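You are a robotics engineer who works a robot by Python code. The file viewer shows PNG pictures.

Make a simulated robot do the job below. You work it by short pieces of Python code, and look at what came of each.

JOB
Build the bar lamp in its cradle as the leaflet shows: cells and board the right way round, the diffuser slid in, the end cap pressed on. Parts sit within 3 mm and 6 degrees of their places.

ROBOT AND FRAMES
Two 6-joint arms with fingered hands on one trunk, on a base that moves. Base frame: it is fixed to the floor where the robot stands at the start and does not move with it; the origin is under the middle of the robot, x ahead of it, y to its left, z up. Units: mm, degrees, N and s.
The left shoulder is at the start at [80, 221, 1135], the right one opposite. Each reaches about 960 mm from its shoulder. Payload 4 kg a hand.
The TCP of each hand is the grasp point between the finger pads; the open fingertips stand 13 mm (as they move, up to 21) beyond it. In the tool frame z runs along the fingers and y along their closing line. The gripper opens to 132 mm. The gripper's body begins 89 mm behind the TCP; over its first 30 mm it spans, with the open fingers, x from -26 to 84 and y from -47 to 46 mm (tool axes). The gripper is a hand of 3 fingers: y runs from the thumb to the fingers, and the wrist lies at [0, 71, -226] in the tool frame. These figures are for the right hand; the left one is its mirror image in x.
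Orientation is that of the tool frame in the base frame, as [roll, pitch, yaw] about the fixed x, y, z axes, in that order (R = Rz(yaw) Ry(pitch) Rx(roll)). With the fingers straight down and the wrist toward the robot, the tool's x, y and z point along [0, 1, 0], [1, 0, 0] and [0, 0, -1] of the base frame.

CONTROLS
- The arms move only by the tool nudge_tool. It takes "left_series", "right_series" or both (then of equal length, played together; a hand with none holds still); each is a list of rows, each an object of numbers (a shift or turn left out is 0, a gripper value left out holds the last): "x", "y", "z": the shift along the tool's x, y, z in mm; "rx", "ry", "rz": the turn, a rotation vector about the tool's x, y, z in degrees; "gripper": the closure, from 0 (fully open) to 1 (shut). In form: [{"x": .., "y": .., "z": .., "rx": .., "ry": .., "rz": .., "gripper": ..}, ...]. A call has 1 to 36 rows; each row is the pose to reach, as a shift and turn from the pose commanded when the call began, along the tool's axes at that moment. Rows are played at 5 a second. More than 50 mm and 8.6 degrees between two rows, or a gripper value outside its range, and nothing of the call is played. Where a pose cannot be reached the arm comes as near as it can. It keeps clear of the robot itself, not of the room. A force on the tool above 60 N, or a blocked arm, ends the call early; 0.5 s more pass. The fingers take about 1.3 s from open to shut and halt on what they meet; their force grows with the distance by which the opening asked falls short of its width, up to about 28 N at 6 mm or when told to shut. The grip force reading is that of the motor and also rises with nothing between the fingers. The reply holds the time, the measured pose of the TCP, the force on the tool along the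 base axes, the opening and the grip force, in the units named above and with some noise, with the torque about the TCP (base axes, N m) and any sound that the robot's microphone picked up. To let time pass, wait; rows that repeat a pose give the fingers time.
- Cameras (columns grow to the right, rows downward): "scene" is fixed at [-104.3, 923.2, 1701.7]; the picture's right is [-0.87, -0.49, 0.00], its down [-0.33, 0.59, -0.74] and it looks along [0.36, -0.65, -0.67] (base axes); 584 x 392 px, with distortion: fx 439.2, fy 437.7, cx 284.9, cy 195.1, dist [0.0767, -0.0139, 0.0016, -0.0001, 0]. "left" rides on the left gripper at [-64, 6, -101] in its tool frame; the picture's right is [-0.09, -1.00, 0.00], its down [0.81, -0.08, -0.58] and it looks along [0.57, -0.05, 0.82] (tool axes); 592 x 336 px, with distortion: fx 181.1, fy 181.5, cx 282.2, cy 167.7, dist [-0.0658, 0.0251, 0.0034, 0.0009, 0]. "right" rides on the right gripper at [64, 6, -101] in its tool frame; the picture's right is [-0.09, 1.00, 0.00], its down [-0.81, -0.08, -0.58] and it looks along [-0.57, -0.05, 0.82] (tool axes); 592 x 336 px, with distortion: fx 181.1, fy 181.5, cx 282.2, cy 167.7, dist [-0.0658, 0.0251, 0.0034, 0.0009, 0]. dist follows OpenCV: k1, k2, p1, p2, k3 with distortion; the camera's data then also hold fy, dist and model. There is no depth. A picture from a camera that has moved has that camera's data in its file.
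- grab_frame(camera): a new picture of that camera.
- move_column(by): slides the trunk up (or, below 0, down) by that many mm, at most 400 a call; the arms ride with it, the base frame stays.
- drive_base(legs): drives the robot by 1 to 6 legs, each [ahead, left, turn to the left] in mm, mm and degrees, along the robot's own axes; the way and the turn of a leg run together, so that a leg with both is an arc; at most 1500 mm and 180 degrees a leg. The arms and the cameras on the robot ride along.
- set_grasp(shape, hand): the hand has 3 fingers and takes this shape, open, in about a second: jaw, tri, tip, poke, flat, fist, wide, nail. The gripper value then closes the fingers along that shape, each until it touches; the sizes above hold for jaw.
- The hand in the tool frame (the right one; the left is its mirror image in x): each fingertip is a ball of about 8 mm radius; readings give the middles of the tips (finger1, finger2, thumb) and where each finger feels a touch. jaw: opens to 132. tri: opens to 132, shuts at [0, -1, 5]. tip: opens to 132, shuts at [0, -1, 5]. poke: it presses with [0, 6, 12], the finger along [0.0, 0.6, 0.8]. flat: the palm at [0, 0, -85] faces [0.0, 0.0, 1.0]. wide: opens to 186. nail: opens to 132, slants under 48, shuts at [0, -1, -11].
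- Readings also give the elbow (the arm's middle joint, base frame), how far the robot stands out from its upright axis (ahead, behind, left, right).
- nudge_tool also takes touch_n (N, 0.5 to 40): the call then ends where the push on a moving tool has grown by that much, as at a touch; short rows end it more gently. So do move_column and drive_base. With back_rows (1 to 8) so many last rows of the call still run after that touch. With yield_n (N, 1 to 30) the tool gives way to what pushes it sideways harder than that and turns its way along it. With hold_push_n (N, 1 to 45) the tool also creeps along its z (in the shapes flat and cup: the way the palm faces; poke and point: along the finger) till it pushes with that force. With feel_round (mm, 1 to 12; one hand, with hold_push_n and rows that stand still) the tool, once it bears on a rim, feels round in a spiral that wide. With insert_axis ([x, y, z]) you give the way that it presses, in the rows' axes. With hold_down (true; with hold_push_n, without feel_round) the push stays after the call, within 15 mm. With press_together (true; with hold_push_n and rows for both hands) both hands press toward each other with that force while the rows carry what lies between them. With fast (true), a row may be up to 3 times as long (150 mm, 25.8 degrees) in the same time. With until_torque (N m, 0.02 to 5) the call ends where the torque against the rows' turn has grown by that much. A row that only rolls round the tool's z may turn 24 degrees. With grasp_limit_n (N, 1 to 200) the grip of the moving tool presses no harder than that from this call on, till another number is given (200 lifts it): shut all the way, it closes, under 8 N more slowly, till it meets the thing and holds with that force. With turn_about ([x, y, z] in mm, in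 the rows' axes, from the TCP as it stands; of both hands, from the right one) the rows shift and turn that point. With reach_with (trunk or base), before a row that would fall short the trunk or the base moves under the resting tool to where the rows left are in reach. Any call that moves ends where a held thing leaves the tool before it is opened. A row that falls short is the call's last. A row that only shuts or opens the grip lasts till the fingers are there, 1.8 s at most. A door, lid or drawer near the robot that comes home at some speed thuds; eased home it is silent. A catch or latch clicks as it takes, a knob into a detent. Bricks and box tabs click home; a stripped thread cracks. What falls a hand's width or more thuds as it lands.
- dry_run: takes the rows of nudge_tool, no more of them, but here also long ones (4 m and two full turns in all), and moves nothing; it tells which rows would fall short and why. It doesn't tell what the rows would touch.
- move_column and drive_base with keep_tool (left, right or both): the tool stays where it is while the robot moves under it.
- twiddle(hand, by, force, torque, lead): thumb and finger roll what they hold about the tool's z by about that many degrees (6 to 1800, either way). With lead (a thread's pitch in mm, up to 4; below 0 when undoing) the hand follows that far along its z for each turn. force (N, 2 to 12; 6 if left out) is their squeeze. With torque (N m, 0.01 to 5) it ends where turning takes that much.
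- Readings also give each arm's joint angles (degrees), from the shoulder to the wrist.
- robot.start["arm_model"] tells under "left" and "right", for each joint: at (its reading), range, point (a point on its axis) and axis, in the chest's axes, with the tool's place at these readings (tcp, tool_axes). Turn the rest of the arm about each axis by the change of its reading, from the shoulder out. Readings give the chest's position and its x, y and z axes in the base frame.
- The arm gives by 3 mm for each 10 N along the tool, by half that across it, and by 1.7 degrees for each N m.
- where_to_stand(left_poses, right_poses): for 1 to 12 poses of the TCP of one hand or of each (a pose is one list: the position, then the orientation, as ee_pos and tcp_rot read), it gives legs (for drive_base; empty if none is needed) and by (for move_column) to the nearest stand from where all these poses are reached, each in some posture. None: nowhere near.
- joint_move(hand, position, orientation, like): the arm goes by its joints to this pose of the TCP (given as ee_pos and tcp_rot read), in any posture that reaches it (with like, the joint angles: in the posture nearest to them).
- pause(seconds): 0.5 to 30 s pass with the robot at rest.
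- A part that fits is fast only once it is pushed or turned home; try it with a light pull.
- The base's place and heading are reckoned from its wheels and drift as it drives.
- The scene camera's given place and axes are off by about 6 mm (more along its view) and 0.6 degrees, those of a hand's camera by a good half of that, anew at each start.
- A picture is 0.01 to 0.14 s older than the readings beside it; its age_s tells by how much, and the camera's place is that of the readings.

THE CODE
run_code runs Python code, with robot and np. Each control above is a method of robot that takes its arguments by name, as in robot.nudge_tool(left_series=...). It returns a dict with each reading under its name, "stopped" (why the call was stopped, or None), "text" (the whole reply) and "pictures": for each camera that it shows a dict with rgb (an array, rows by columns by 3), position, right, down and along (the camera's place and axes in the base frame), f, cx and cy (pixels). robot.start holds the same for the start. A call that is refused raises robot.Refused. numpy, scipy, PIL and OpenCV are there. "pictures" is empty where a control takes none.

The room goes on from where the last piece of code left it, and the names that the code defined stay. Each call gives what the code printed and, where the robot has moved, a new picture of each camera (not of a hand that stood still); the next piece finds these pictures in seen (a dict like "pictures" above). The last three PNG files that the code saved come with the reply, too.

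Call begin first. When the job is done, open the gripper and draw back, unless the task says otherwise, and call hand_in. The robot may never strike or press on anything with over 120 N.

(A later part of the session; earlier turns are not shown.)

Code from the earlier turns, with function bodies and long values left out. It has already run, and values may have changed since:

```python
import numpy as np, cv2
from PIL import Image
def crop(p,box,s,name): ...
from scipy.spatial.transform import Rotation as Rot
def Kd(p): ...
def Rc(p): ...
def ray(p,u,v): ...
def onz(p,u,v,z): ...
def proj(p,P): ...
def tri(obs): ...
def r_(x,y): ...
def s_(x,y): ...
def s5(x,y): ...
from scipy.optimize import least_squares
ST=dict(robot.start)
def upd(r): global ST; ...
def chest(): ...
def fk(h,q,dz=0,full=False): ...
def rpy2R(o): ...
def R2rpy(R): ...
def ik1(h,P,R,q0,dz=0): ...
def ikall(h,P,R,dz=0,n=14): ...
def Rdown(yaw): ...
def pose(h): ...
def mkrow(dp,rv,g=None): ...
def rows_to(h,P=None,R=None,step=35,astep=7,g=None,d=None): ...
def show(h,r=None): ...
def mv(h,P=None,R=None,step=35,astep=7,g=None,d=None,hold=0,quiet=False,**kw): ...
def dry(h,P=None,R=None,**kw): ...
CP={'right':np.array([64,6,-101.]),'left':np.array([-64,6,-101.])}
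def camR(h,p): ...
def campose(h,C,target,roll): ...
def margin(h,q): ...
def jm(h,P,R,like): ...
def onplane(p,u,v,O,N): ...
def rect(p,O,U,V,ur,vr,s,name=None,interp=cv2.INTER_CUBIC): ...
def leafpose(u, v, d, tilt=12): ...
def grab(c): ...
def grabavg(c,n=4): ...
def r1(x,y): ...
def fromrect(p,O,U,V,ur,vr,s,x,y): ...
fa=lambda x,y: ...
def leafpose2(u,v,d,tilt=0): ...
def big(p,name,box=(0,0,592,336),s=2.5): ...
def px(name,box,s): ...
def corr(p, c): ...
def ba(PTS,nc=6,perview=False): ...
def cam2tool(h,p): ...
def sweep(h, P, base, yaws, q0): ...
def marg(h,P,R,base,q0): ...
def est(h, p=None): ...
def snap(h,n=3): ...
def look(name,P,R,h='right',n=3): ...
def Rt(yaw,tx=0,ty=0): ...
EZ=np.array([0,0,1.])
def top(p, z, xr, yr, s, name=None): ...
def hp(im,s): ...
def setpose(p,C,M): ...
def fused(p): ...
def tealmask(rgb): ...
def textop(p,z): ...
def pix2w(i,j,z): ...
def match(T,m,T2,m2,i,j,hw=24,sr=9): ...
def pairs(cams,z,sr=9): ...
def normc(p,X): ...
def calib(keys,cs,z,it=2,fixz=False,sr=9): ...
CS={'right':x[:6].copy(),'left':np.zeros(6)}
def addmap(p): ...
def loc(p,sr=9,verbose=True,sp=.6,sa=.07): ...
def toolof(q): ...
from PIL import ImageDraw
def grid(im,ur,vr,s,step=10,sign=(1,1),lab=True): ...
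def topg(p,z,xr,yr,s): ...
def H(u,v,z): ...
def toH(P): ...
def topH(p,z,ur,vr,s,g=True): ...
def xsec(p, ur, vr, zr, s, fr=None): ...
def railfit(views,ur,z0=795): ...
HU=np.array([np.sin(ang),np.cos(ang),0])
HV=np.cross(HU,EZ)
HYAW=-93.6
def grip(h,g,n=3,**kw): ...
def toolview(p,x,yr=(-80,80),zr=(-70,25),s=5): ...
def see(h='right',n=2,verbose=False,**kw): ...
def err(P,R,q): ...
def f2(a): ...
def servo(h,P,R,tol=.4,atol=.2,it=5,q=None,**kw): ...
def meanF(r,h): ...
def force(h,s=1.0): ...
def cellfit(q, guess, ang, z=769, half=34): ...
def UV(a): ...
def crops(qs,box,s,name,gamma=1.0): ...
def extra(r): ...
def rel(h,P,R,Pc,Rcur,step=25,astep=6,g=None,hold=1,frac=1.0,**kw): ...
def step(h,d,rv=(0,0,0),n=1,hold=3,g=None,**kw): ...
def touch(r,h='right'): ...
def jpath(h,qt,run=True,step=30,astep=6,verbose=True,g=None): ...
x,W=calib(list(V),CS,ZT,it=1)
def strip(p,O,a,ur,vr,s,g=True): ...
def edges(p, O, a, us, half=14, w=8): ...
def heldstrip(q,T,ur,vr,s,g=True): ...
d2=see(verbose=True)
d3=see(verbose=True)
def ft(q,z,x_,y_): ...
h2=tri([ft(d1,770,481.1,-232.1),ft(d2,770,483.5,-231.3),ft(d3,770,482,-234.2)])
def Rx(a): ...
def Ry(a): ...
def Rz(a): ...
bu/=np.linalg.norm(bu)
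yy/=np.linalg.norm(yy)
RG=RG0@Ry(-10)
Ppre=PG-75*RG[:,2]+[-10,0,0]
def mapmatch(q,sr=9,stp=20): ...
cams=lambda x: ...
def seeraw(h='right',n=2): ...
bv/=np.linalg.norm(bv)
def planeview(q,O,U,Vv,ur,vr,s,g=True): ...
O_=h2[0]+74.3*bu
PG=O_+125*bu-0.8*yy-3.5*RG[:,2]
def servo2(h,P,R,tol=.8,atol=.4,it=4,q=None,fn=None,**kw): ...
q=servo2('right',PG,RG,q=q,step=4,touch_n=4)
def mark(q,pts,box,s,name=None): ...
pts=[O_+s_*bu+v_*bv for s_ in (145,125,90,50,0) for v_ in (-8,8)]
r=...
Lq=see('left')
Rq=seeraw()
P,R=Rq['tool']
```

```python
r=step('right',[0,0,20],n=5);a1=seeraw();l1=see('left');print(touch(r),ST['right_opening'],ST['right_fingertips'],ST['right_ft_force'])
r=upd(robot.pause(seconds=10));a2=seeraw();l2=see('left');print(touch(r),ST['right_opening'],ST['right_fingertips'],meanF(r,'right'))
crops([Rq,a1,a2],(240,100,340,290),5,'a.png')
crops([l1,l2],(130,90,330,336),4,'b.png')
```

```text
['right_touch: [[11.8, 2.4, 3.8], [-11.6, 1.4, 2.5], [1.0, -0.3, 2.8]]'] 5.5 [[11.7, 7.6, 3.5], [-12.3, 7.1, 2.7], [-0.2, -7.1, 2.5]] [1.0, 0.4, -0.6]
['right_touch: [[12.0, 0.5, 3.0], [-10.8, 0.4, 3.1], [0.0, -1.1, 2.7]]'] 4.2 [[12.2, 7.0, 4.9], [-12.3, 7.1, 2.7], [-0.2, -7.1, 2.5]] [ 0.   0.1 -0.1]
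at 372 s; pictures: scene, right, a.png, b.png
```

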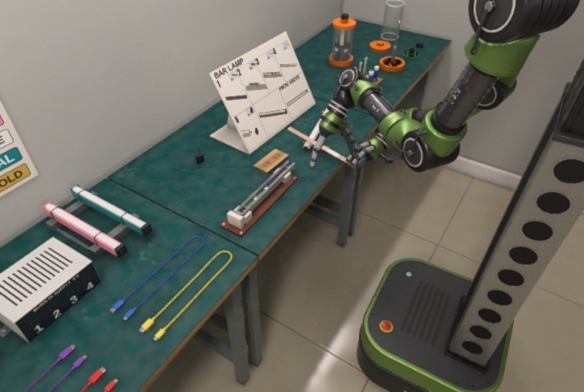

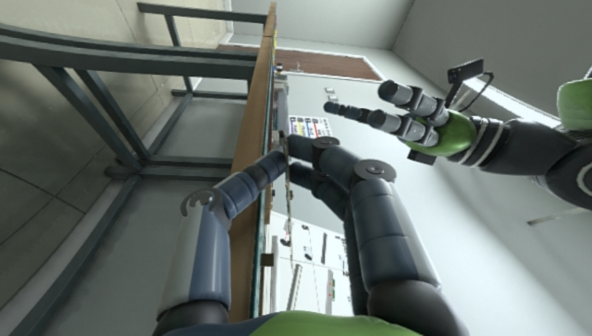

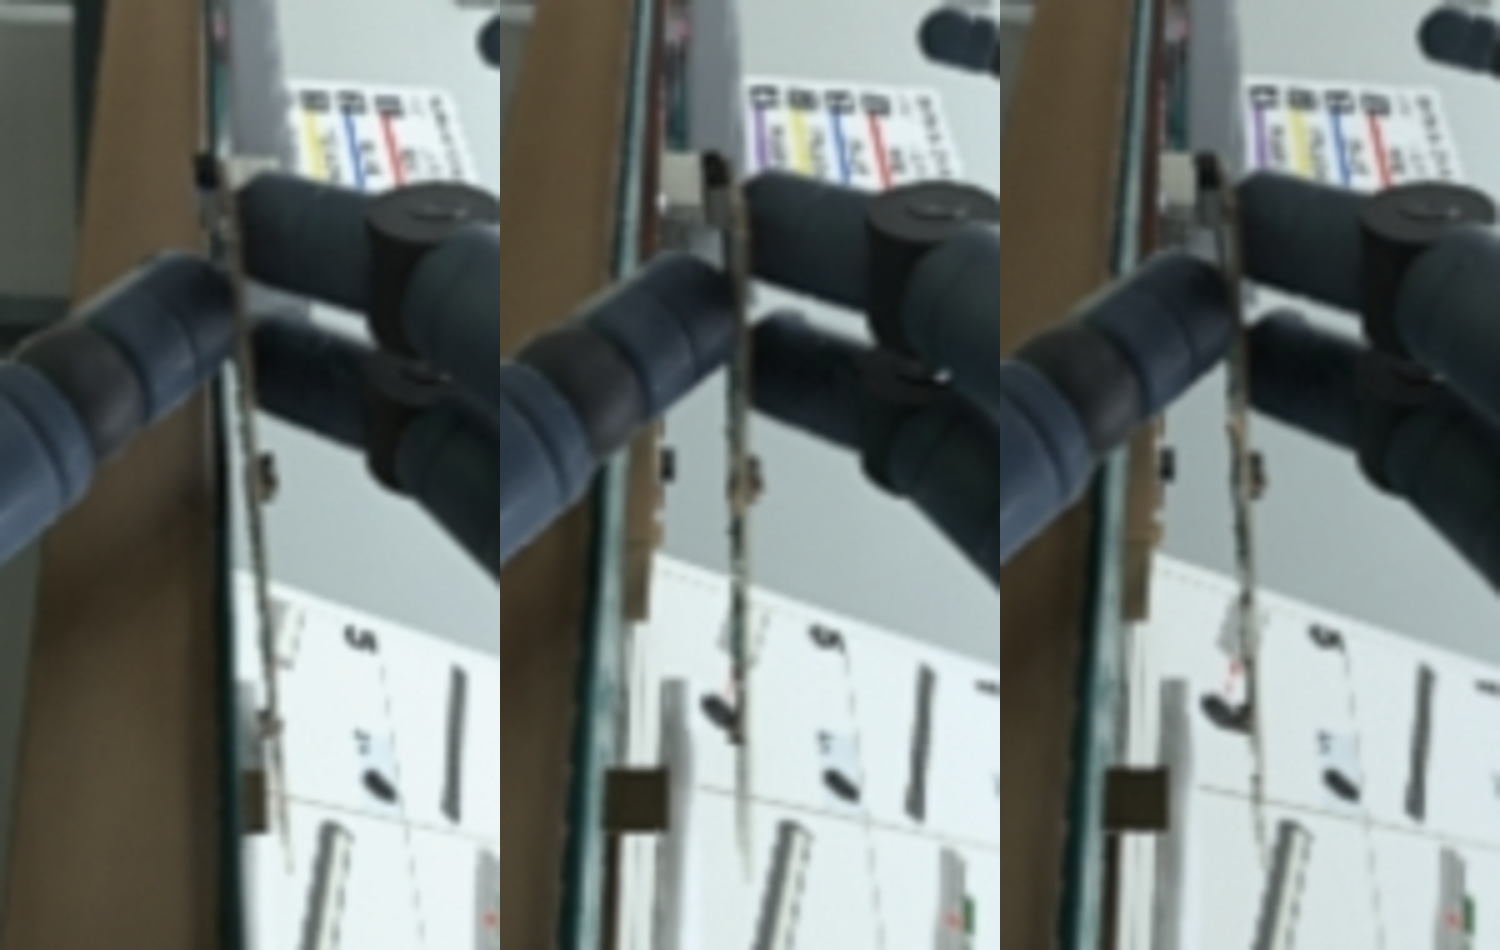

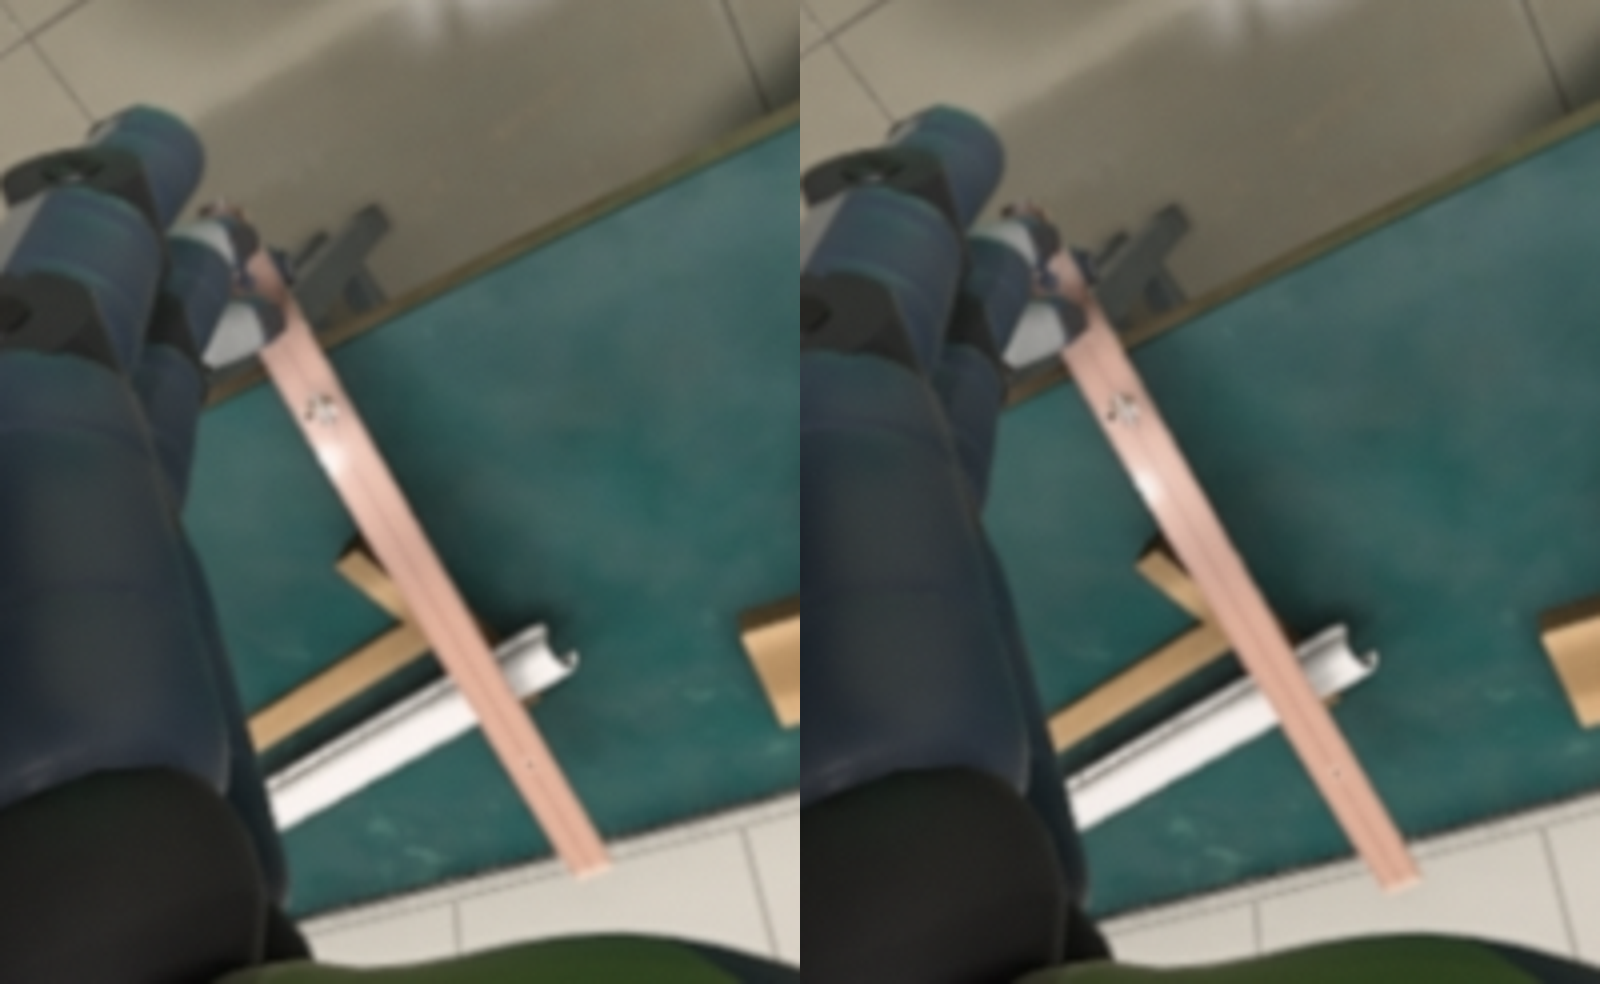

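```python
mv('left',[330,170,980],Rt(-30),quiet=True)
c,_=chest()
def RBf(yw,tx): return Rt(yw,tx)@Ry(-10)
WP=[([285,-205,835],-188,-90),([300,-200,845],-175,-45),([330,-180,845],-150,0),([380,-150,845],-118,30),(H(-35,0,840),HYAW,50),(H(-30,0,820),HYAW,65),(H(-27,0,790),HYAW,65)]
for cz in (c[2],1380):
  q0=ST['right_joint angles'];print(cz)
  for (Pa,ya,ta),(Pb_,yb,tb) in zip(WP,WP[1:]):
    o=[]
    for t in np.linspace(0,1,5):
        P=np.array(Pa)*(1-t)+np.array(Pb_)*t;m,q0=marg('right',P,RBf(ya*(1-t)+yb*t,ta*(1-t)+tb*t),(c[0],c[1],cz),q0);o.append(m)
    print(o,q0)
```

```text
1434.5
[41, 39, 35, 31, 27] [ -7.7  -5.8   0.  101.1   4.2 -87.5 -80.4]
[27, 24, 22, 23, 24] [-33.3   2.2   0.   95.  -40.5 -90.  -85.7]
[24, 30, 36, 44, 52] [-42.    0.    0.   86.7 -69.8 -62.4 -87.4]
[52, 59, 65, 66, 49] [ -36.1    1.     0.    72.8 -114.6  -35.7  -54.4]
[49, 40, 33, 28, 23] [ -38.4    7.7    0.    49.2 -140.6  -58.2  -29.1]
[23, 22, 21, 21, 20] [ -38.7   15.     0.    31.7 -143.6  -66.5  -22.2]
1380
[35, 32, 27, 23, 18] [ -7.7  -5.2   0.  109.7   4.2 -96.6 -79.8]
[18, 15, 14, 15, 18] [-33.3   3.    0.  103.2 -40.8 -96.9 -91.6]
[18, 24, 31, 39, 49] [-42.   -0.7   0.   96.6 -65.7 -65.9 -96.9]
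[49, 52, 55, 57, 61] [ -36.1   -1.7    0.    85.3 -100.8  -32.7  -71.1]
[61, 52, 43, 35, 29] [ -38.4    1.5    0.    67.8 -134.4  -49.1  -39.4]
[29, 28, 27, 27, 26] [ -38.7    4.8    0.    58.1 -137.7  -54.   -34. ]
at 374 s; pictures: scene, left
```

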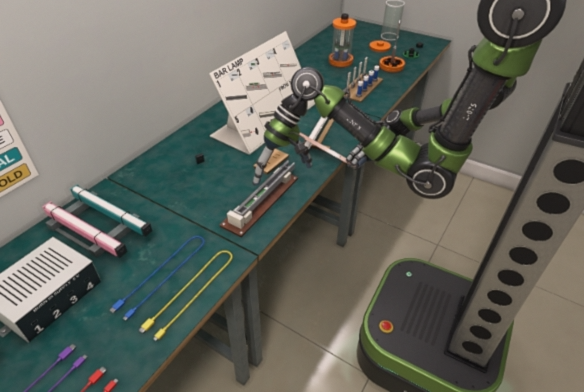

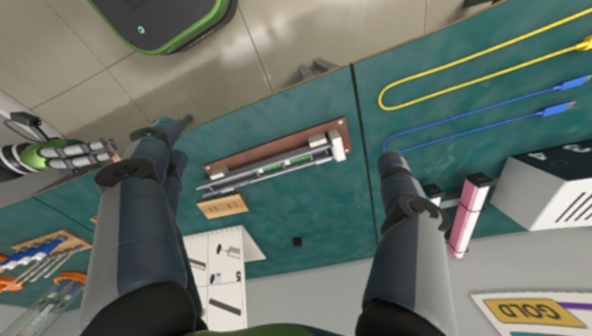

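```python
def RBf(yw,tx,p=4): return Rt(yw)@Ry(-p)@Rx(tx)@Ry(-10)
def path(h,poses,**kw):
    P0,R0_=pose(h)
    rows=[mkrow(R0_.T@(np.array(P)-P0),np.degrees(Rot.from_matrix(R0_.T@R).as_rotvec())) for P,R in poses]
    r=upd(robot.nudge_tool(**{h+'_series':rows},**kw))
    print(extra(r),touch(r,h),ST[h+'_opening'],ST[h+'_grip_force'],ST[h+'_ee_pos'],ST[h+'_joint angles']);return r
def seg(a,b,n): 
    ts=[(1-np.cos(np.pi*i/n))/2*.5+.5*i/n for i in range(1,n+1)]
    return [(np.array(a[0])*(1-t)+np.array(b[0])*t,RBf(a[1]*(1-t)+b[1]*t,a[2]*(1-t)+b[2]*t)) for t in ts]
r=step('right',[0,0,45],n=4,hold=0)
r=mv('right',WP[0][0],RBf(-188,-90),step=10,astep=2,quiet=True);assert not r['stopped']
r=path('right',seg(WP[0],WP[1],12));assert not r['stopped']
a1=seeraw(n=1)
r=path('right',seg(WP[1],WP[2],14));assert not r['stopped']
a3=seeraw(n=1)
crops([a2,a1,a3],(240,100,340,290),5,'a.png')
```

```text
[] ['right_touch: [[12.2, 1.1, 2.6], [-11.0, 0.7, 4.1], [0.3, -1.2, 2.2]]'] 2.7 14.0 [300.6, -200.5, 844.6] [-7.7, -8.0, 0.0, 102.9, 4.3, -83.2, -80.8]
[] ['right_touch: [[12.3, 0.5, 3.2], [-10.9, 0.5, 3.4], [0.4, -1.5, 2.7]]'] 3.0 14.0 [330.3, -179.8, 845.8] [-33.8, -0.4, 0.0, 97.6, -41.2, -87.1, -82.8]
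at 383 s; pictures: scene, right, a.png
```

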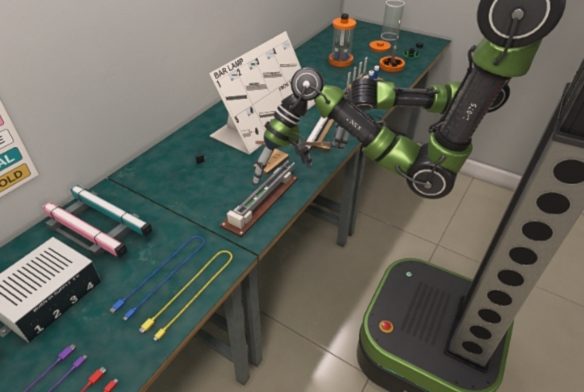

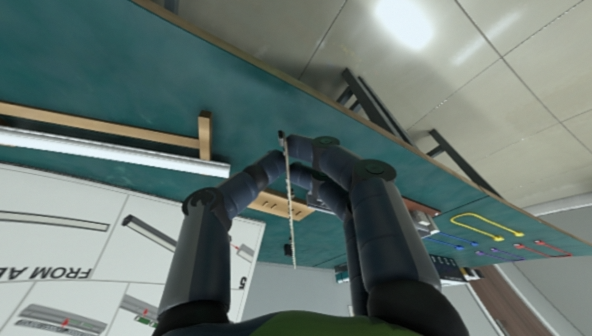

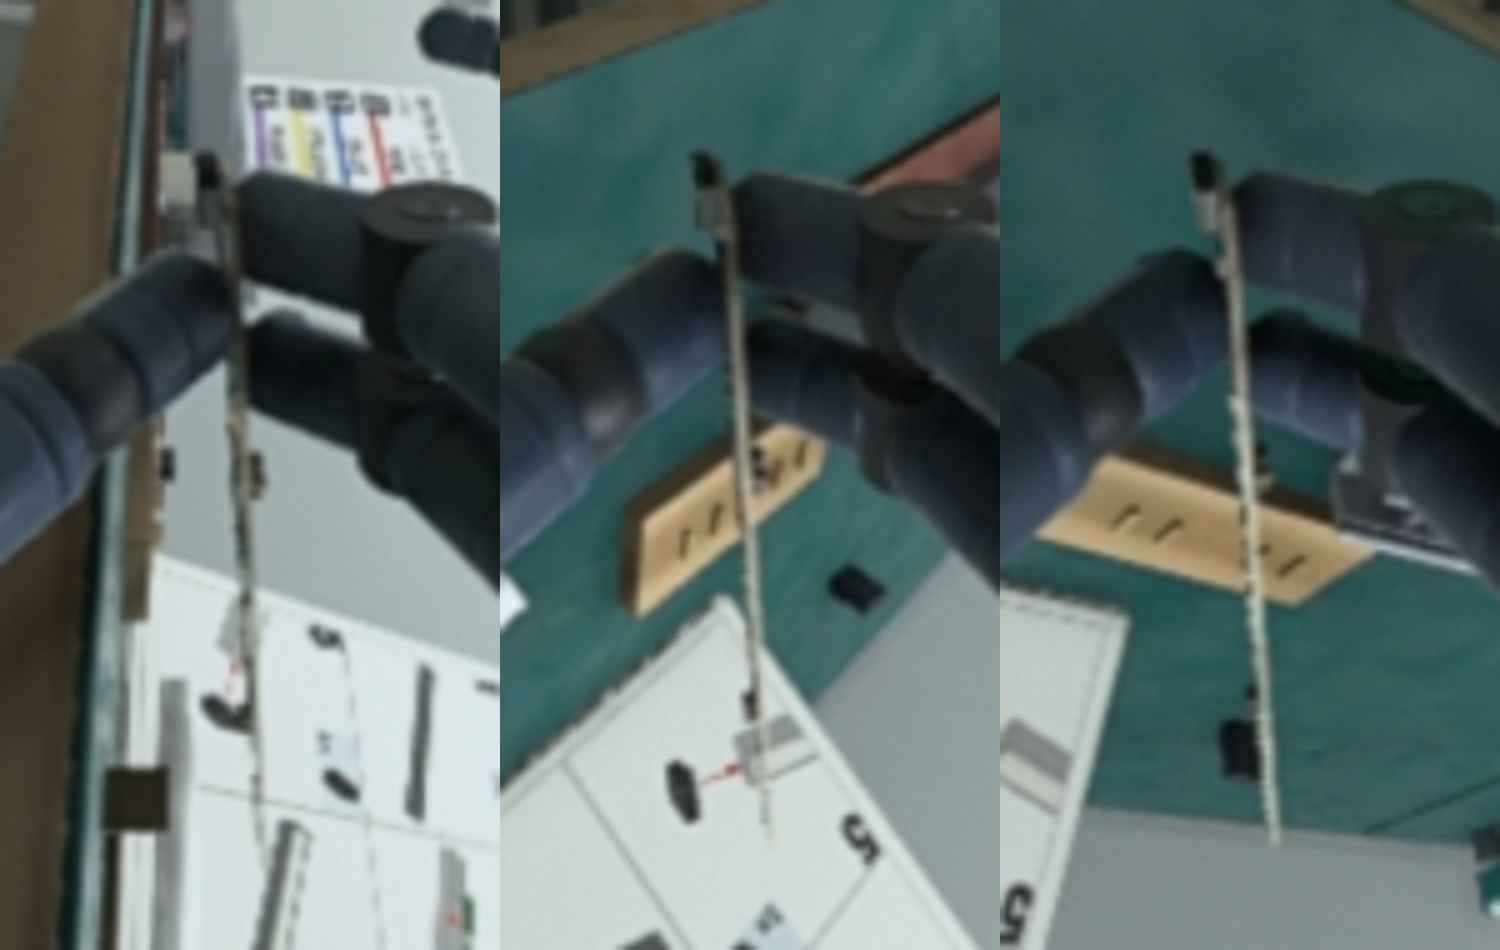

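```python
WP[3]=([380,-150,850],-118,30);WP[4]=(H(-35,0,845),HYAW,60)
r=path('right',seg(WP[2],WP[3],12)+seg(WP[3],WP[4],14));assert not r['stopped']
a4=seeraw(n=1)
print(ik1('left',np.array([430,70,900.]),Rt(-10,0,0),ST['left_joint angles']))
mv('left',[440,70,910],Rt(-5,0,0),quiet=True);l1=see('left',verbose=True)
crops([a3,a4],(240,100,340,290),5,'a.png')
crop(l1,(60,0,520,200),3.5,'b.png')
```

```text
[] ['right_touch: [[12.1, 1.7, 3.2], [-11.8, 0.4, 3.4], [-0.4, -0.8, 3.0]]'] 2.9 14.4 [439.0, -118.3, 844.4] [-37.0, 1.5, 0.0, 65.5, -132.1, -47.1, -34.6]
(array([ -9.9,  18.2,   0. ,  84. , -40.7, -99.3, -98. ]), np.float64(4.1925952786963046e-13))
loc n 355 med 0.16 dpos [-0.12, -0.03, -0.3] drot [-0.02, 0.09, 0.02]
at 391 s; pictures: scene, right, left, a.png, b.png
```

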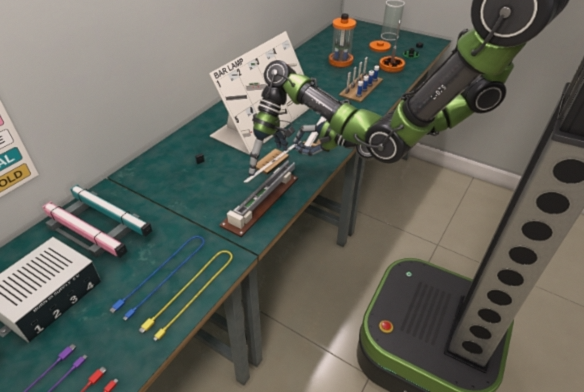

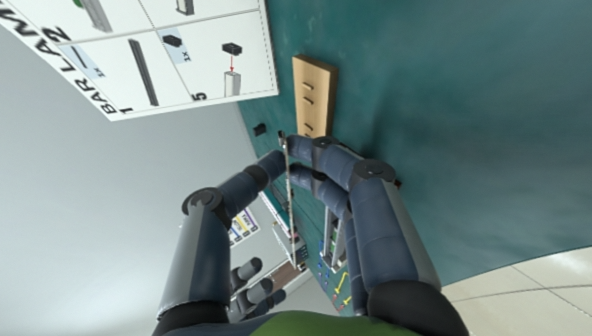

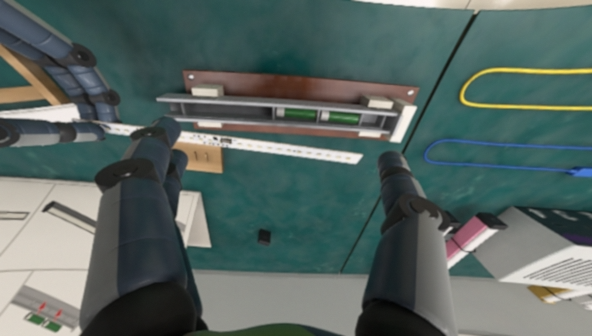

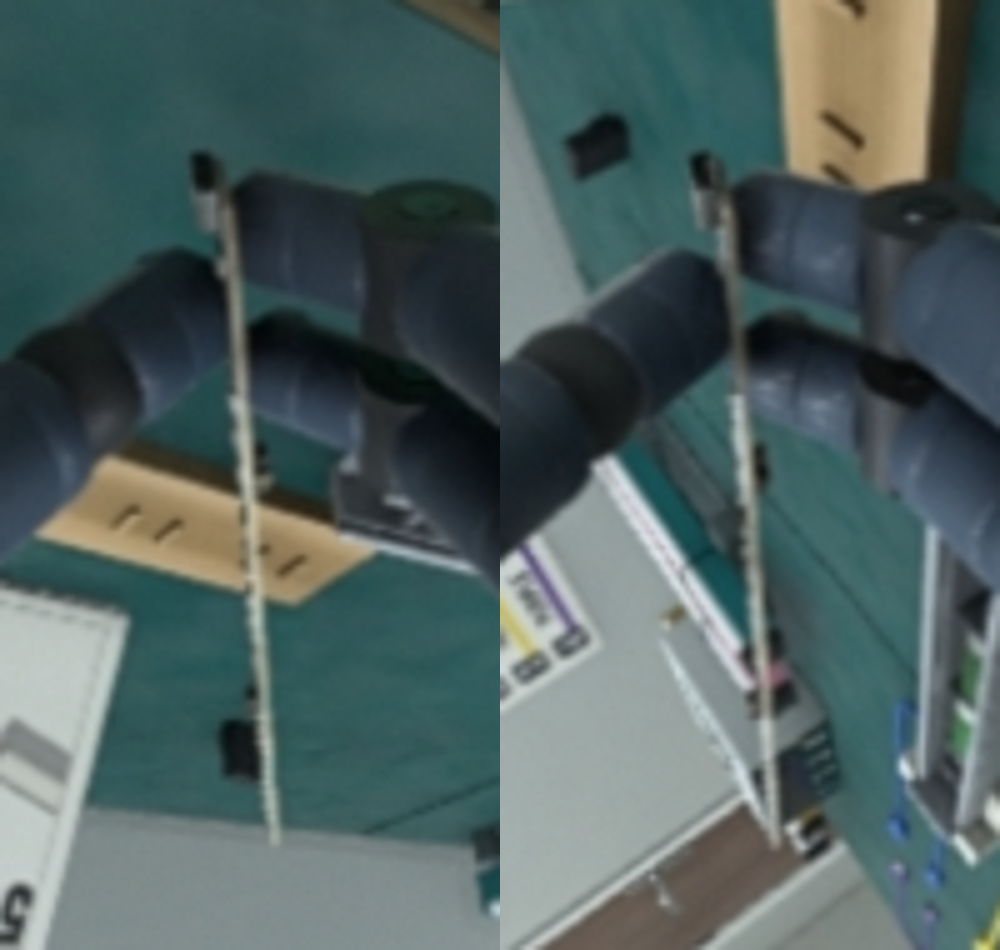

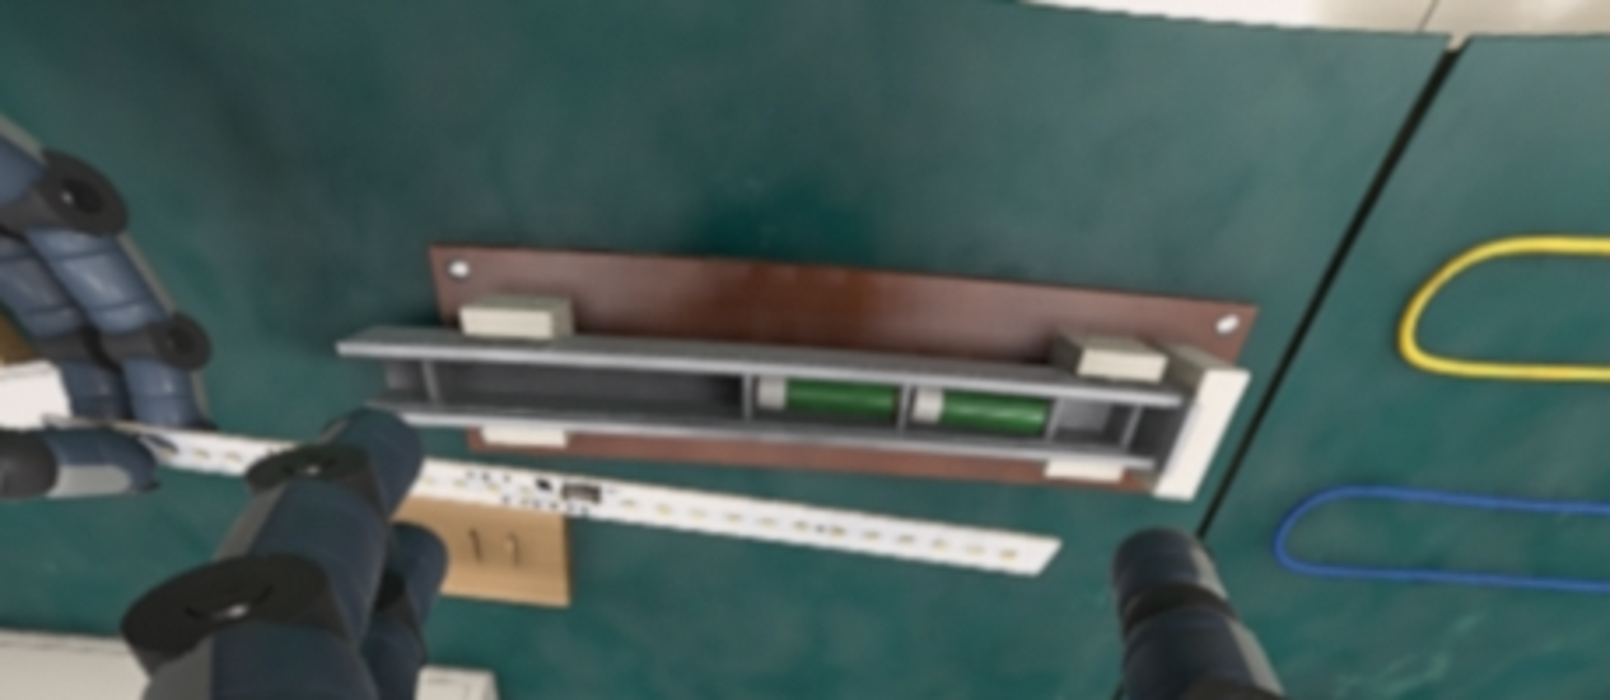

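```python
PLT=(np.array([500,30,925.]),Rt(-3.6,0,-10));PLS=(np.array([385,50,890.]),Rt(-3.6,0,15))
print(ik1('left',*PLT,ST['left_joint angles']),toH(PLT[0]+PLT[1]@CP['left']),ik1('left',*PLS,ST['left_joint angles']),toH(PLS[0]+PLS[1]@CP['left']))
mv('left',*PLT,quiet=True);l2=see('left',verbose=True)
Image.fromarray(np.vstack([topH(l1,850,(-80,300),(-45,45),4.5),topH(l2,850,(-80,300),(-45,45),4.5)])).save('a.png')
```

```text
(array([ -12. ,   40.7,    0. ,   51. ,  -39.5, -104.3,  -91. ]), np.float64(9.460584081362414e-13)) [ 109.4    5.4 1035.6] (array([-14.6,   3.8,   0. , 100.1, -42.3, -96.2, -81.2]), np.float64(2.793424278408311e-12)) [ 122.2 -153.1  971. ]
loc n 453 med 0.16 dpos [0.13, 0.1, 0.92] drot [0.02, 0.01, 0.02]
at 392 s; pictures: scene, left, a.png
```

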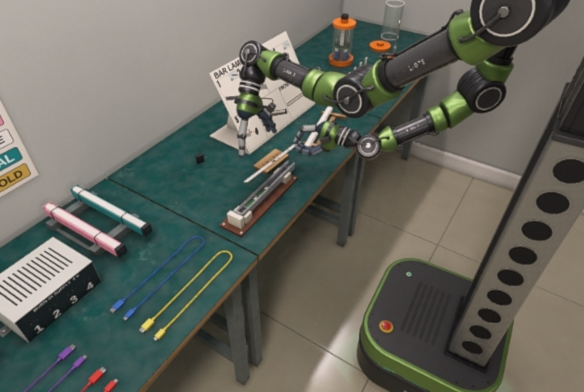

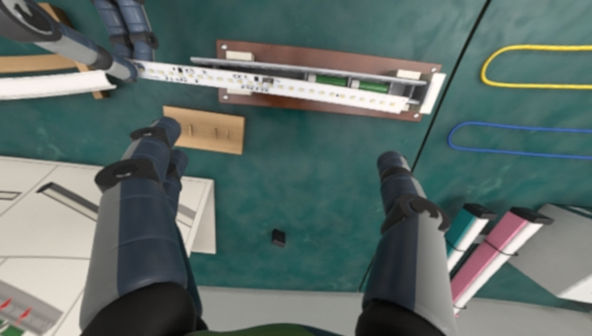

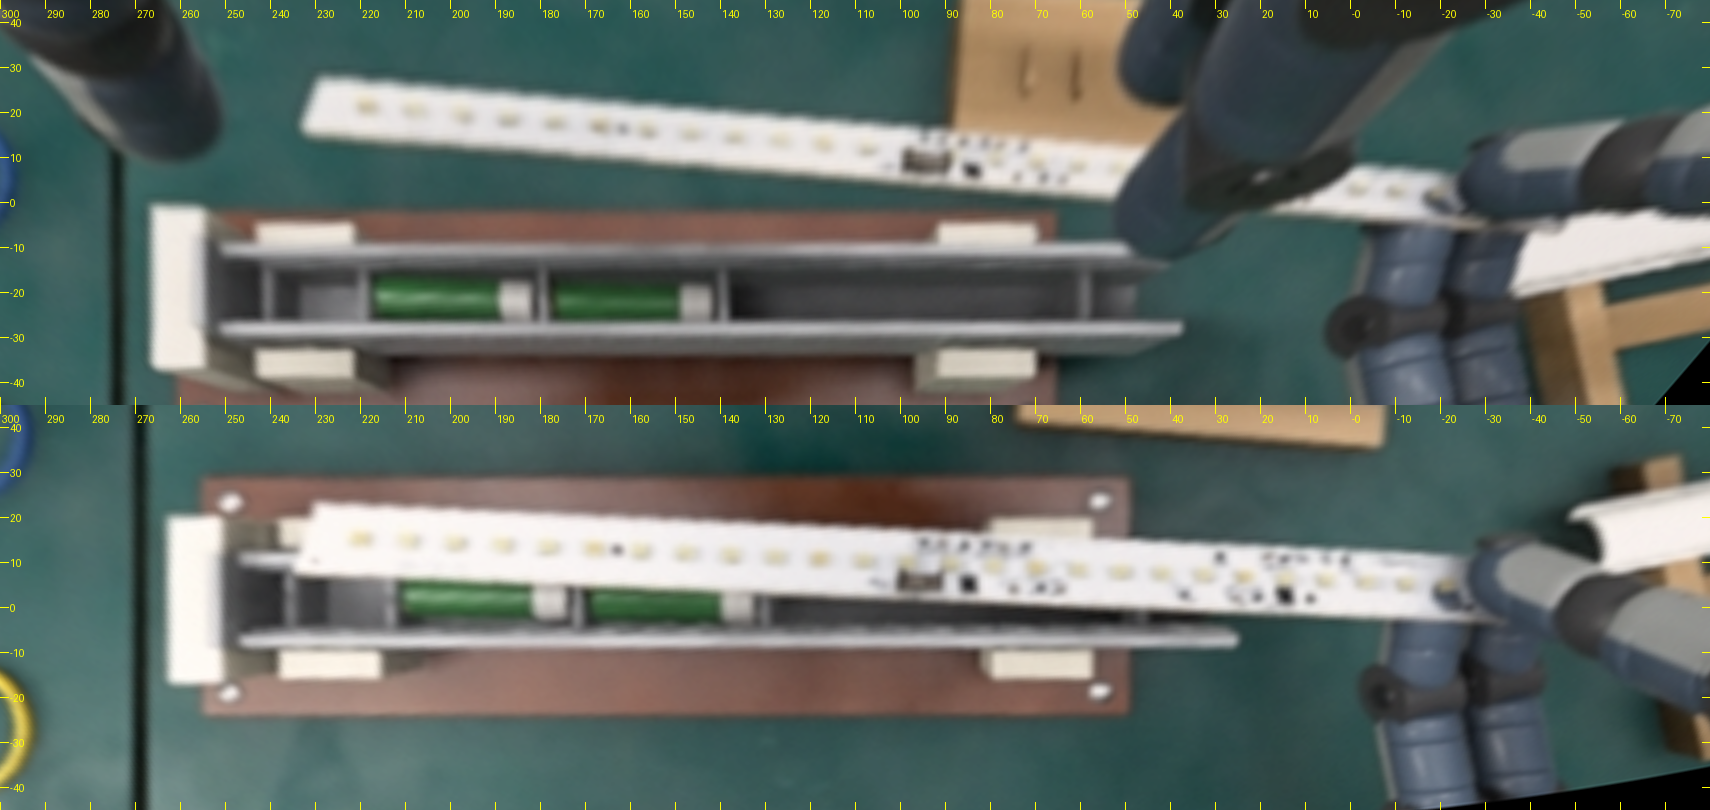

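```python
def fH(q,z,ur,vr,s,x_,y_):
    X=H(ur[1]-x_/s,vr[1]-y_/s,z);u,v=proj(q,X)[0];return (q,u,v)
g1=lambda x_,y_:fH(l1,850,(-80,300),(-45,45),4.5,x_,y_);g2=lambda x_,y_:fH(l2,850,(-80,300),(-45,45),4.5,x_,y_-405)
OBS=[((-138.6,-8),g1(320,78)),((-138.6,8),g1(303,131)),((-126.6,0),g1(368,106)),((-74.3,0),g1(622,128)),((1.3,4.7),g1(972,170)),((93,0),g1(1358,189)),
((-138.6,-8),g2(315,505)),((-138.6,8),g2(296,571)),((-126.6,0),g2(361,539)),((-74.3,0),g2(616,550)),((1.3,4.7),g2(968,584)),((73.2,4.3),g2(1285,595)),((79.2,4.5),g2(1311,599)),((64.2,0),g2(1244,577)),((93,0),g2(1366,582))]
Rq=see('right',verbose=True)
def bpose(x): # board frame: ex toward USB, ey = switch side, ez = LED normal
    return x[:3],Rot.from_rotvec(x[3:]).as_matrix()@np.array([-HU,-HV,EZ]).T
def res(x):
    O,A=bpose(x);out=[]
    for (s_,v_),(q,u,v) in OBS: out+=list(proj(q,O+A@[s_,v_,0])[0]-[u,v])
    out+=list(proj(Rq,O+A@[-138.6,-8,-.8])[0]-[295.2,269])
    return np.array(out)
s=least_squares(res,np.r_[H(90,8,850),0,0,0]);print(np.round(s.fun,1))
def report(O,A):
    print('usb',f2(toH(O+A@[140,0,0])),'mid',f2(toH(O)),'end',f2(toH(O+A@[-138.6,0,0])),'roll',round(np.degrees(np.arcsin(A[2,1])),1))
O,A=bpose(s.x);report(O,A);print(np.linalg.det(A))
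P,R=Rq['tool'];BT=(R.T@(O-P),R.T@A);print(f2(BT[0]+BT[1]@[125,0,0]),np.round(BT[1],3).tolist())
mark(Rq,[O+A@[s_,v_,-.8] for s_ in (145,100,50,0,-70,-138.6) for v_ in (8,)],(240,110,360,290),6,'a.png');
```

```text
loc n 25 med 0.24 dpos [0.81, -0.82, 0.36] drot [0.05, -0.03, 0.04]
[ 0.5 -0.2  0.7  0.6 -0.1 -0.4 -0.6 -0.2 -0.6 -0.2  0.2  0.2  0.6 -0.4  1.7 -0.8  0.1 -0.9 -0.4 -0.7 -0.4 -0.4 -0.3 -0.2 -0.1  0.4  0.1  0.   0.3
  0.1 -2.  -7.9]
usb [-53.21, 3.97, 841.23] mid [86.27, 9.2, 852.04] end [224.36, 14.38, 862.74] roll 26.3
-0.9999999999999997
[1.86, -0.17, 3.78] [[0.979, -0.205, 0.008], [0.022, 0.069, -0.997], [-0.204, -0.976, -0.073]]
at 392 s; pictures: a.png
```

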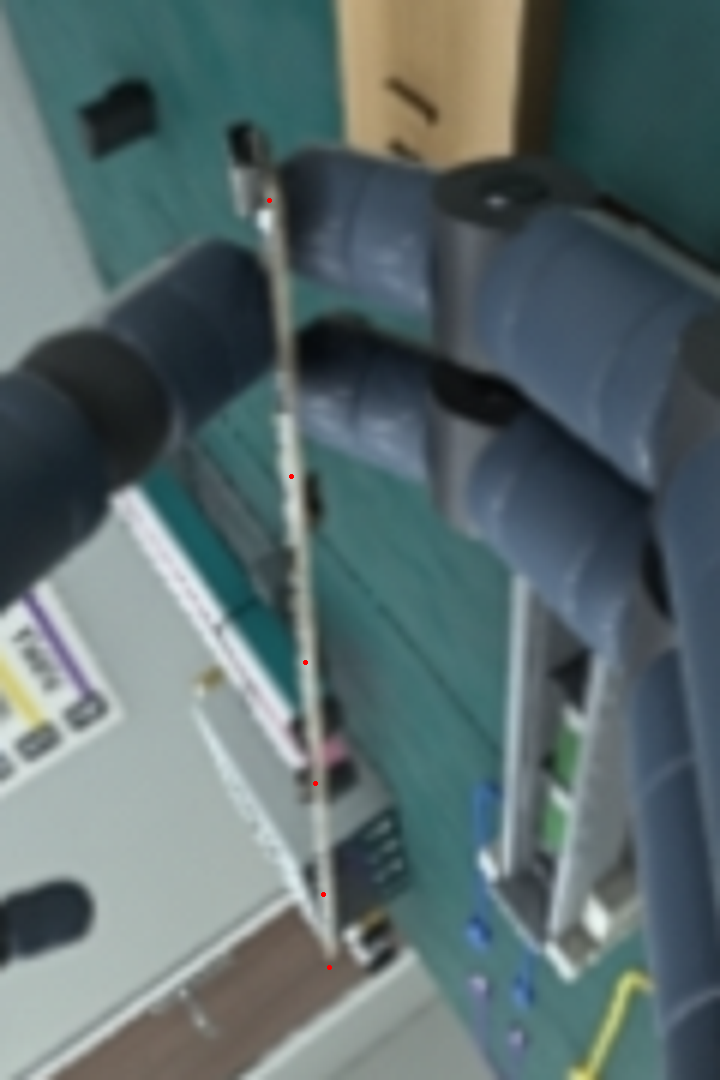

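```python
def res(x):
    O,A=bpose(x);out=[]
    for (s_,v_),(q,u,v) in OBS: out+=list(proj(q,O+A@[s_,v_,0])[0]-[u,v])
    out+=list(proj(Rq,O+A@[-138.6,8,-.8])[0]-[295.2,269])
    return np.array(out)
s=least_squares(res,s.x);print(np.round(s.fun[-2:],1));O,A=bpose(s.x);report(O,A)
P,R=Rq['tool'];BT=(R.T@(O-P),R.T@A)
def btarget(u,v,z,roll=21,pitch=0,yaw=0):
    A=np.array([-HU,-HV,EZ]).T
    A=Rot.from_rotvec(np.radians(yaw)*EZ).as_matrix()@Rot.from_rotvec(np.radians(pitch)*HV).as_matrix()@Rot.from_rotvec(np.radians(roll)*HU).as_matrix()@A
    R=A@BT[1].T;return H(u,v,z)-R@BT[0],R,A
P,R,A=btarget(98,0,811);report(H(98,0,811),A);print(P,R2rpy(R),ik1('right',P,R,ST['right_joint angles']))
assert A[2,1]>0
q=servo2('right',P,R,tol=1,atol=.3,it=3,q=Rq,step=8,astep=1.5,fn=lambda:see('right',1))
mv('left',[500,30,880],Rt(-3.6,0,-10),quiet=True);l3=see('left',verbose=True)
def bnow(q): return q['tool'][0]+q['tool'][1]@BT[0],q['tool'][1]@BT[1]
def bview(l,O,A,ur=(-150,150),vr=(-18,18),s=5.5): return planeview(l,O,A[:,0],-A[:,1],ur,vr,s)
O,A=bnow(q);report(O,A)
Image.fromarray(np.vstack([bview(l3,O,A),topH(l3,811,(-52,248),(-18,18),5.5),topH(l3,795,(-52,248),(-18,18),5.5)])).save('a.png')
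mark(q,[O+A@[s_,v_,-.8] for s_ in (145,100,50,0,-70,-138.6) for v_ in (8,)],(240,110,360,290),6,'b.png');
```

```text
[0.  0.7]
usb [-52.84, 3.58, 842.72] mid [86.74, 9.5, 851.88] end [224.92, 15.36, 860.96] roll 23.3
usb [-42.0, 0.0, 811.0] mid [98.0, -0.0, 811.0] end [236.6, -0.0, 811.0] roll 21.0
[ 437.  -108.2  811.5] [-117.6    5.   -82.3] (array([ -37.8,    6.1,    0. ,   52.1, -140.9,  -53.4,  -28.1]), np.float64(7.648824090894635e-13))
  err [-3.57, 11.03, -32.87] [-3.94, -2.04, 2.35] F [0.0, -0.3, -0.4]
  err [1.8, -0.38, -1.29] [-0.14, 0.1, 0.03] F [-0.1, -0.6, -0.3]
  err [-0.48, -0.36, 1.21] [0.27, 0.2, 0.05] F [0.6, 0.8, -0.1]
  end [-0.06, -0.2, -0.18] [-0.1, -0.13, 0.03] F [1.0, -0.6, 0.6]
loc n 369 med 0.15 dpos [-0.95, -0.17, 0.08] drot [0.06, -0.01, 0.09]
usb [-41.8, 0.04, 811.14] mid [98.2, 0.12, 811.37] end [236.8, 0.21, 811.59] roll 21.1
at 396 s; pictures: scene, right, left, a.png, b.png
```

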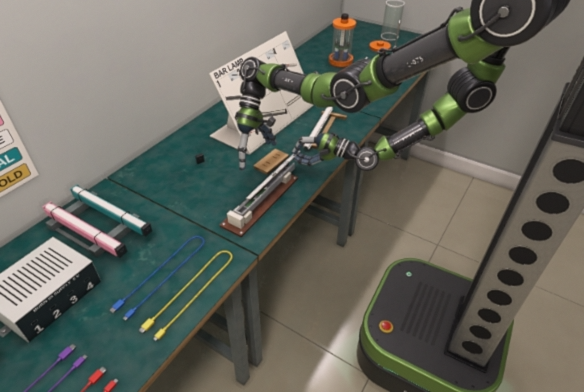

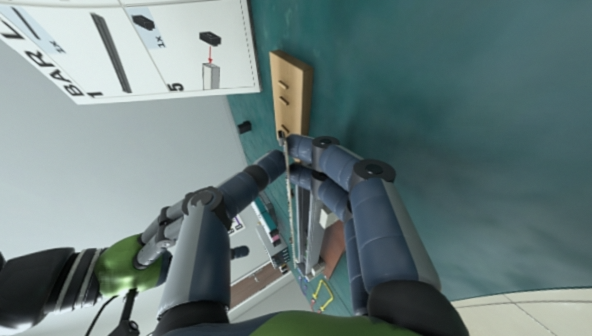

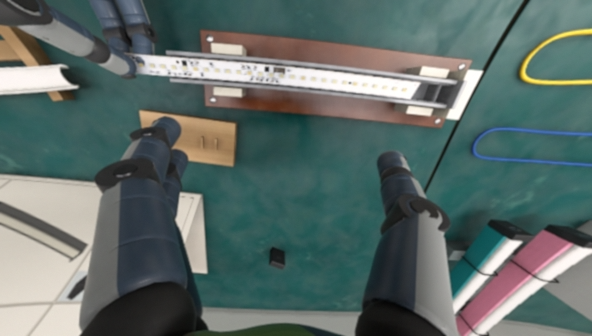

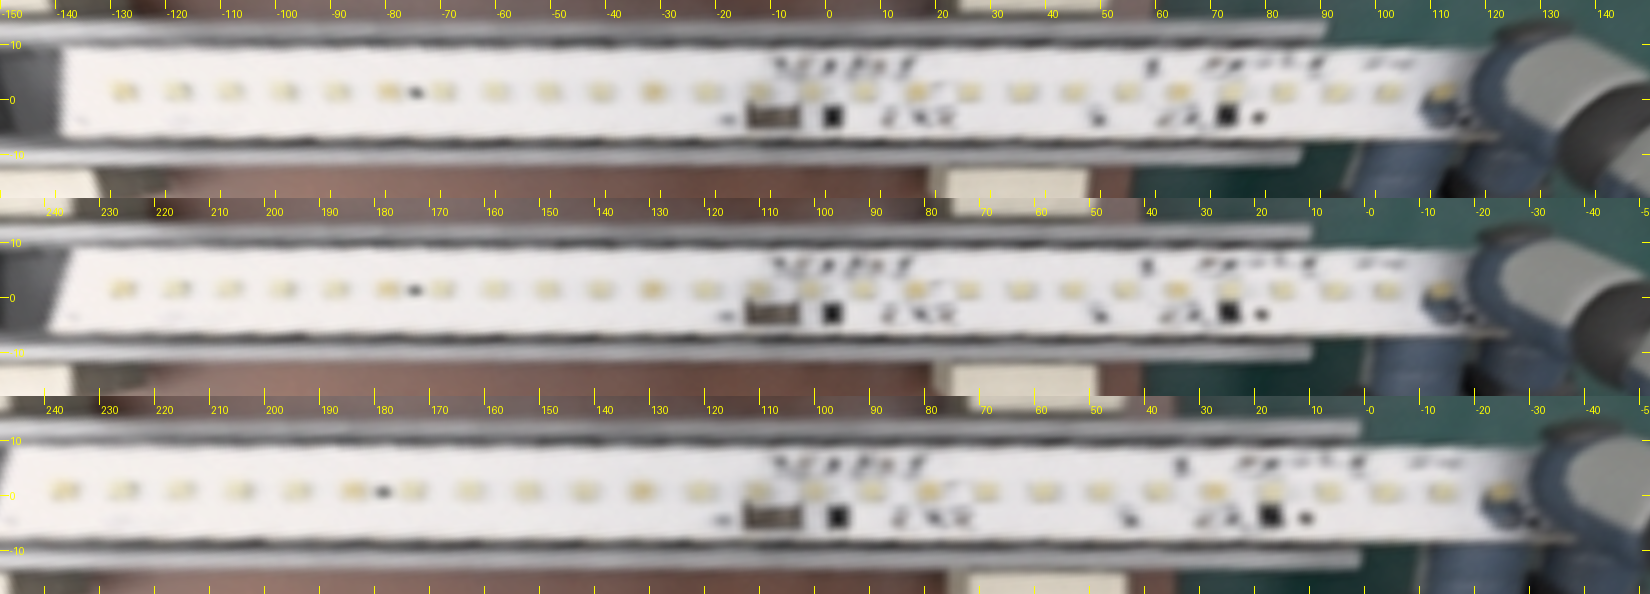

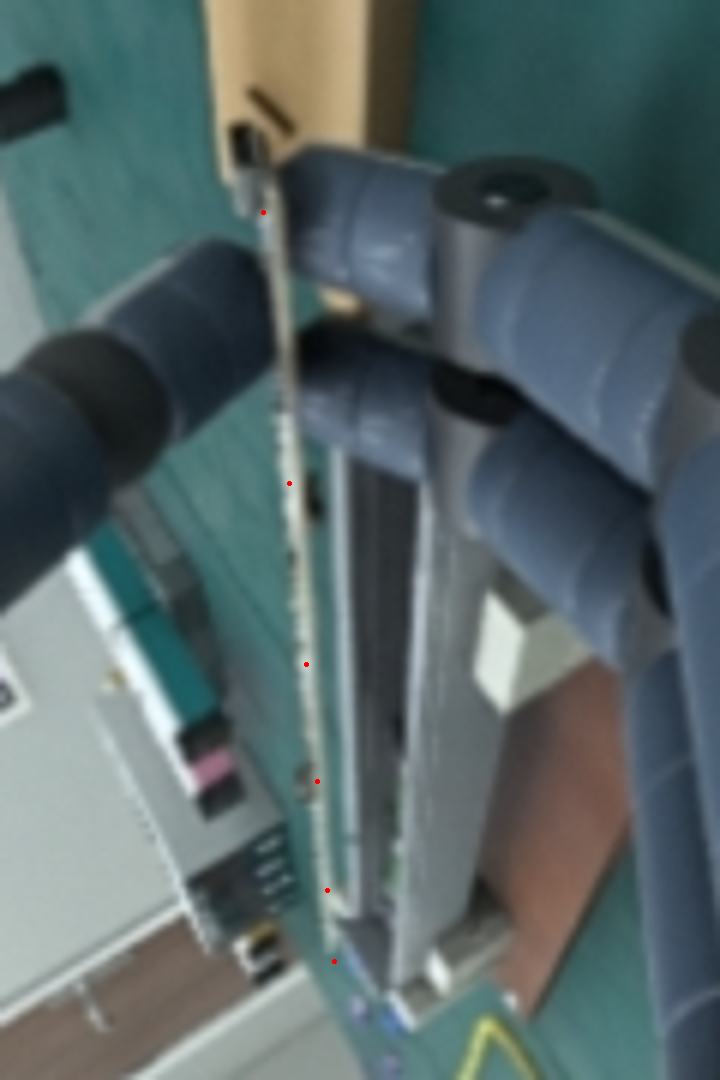

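```python
O,A=bnow(q);O=O+1.2*HV-0.7*EZ;A=Rot.from_rotvec(np.radians(.45)*HV).as_matrix()@A;report(O,A)
BT=(q['tool'][1].T@(O-q['tool'][0]),q['tool'][1].T@A)
def ledline(l,z,us):
    out=[]
    for u in us:
        im=topH(l,z,(u-14,u+14),(-4,4),10,False).astype(float);g=((im[...,0]+im[...,1])/2-im[...,2]).mean(1)[::-1];v=np.linspace(-3.9,4,len(g))
        w=np.clip(g-np.percentile(g,60),0,None);out.append((u,round(float((w*v).sum()/w.sum()),2)))
    return out
print(ledline(l3,811,[10,60,130,170,210]))
P,R,A=btarget(100,0,800)
q=servo2('right',P,R,tol=.6,atol=.2,it=3,q=q,step=2,astep=1,fn=lambda:see('right',1),touch_n=3)
O,A=bnow(q);report(O,A);l4=see('left');print(ledline(l4,O[2],[10,60,130,170,210]),force('right'))
Image.fromarray(np.vstack([bview(l4,O,A),topH(l4,795,(-52,248),(-18,18),5.5)])).save('a.png')
mark(q,[O+A@[s_,v_,-.8] for s_ in (145,100,50,0,-70,-138.6) for v_ in (8,)],(240,110,360,290),6,'b.png');
```

```text
usb [-41.8, 1.24, 809.34] mid [98.2, 1.32, 810.67] end [236.79, 1.41, 811.98] roll 21.1
[(10, 1.29), (60, 1.52), (130, 1.53), (170, 1.66), (210, 1.75)]
  err [-1.14, 1.89, -9.5] [-0.55, -0.1, 0.03] F [-0.2, -0.8, 0.1]
loc: few 4
  err [0.32, -0.5, 0.06] [-0.14, 0.17, -0.0] F [0.5, 0.5, 0.0]
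usb [-39.51, -0.34, 799.91] mid [100.49, -0.35, 800.27] end [239.09, -0.35, 800.63] roll 20.8
[(10, -0.15), (60, -0.08), (130, -0.02), (170, 0.14), (210, 0.2)] [-0.  -0.1 -0.2]
at 398 s; pictures: scene, right, a.png, b.png
```

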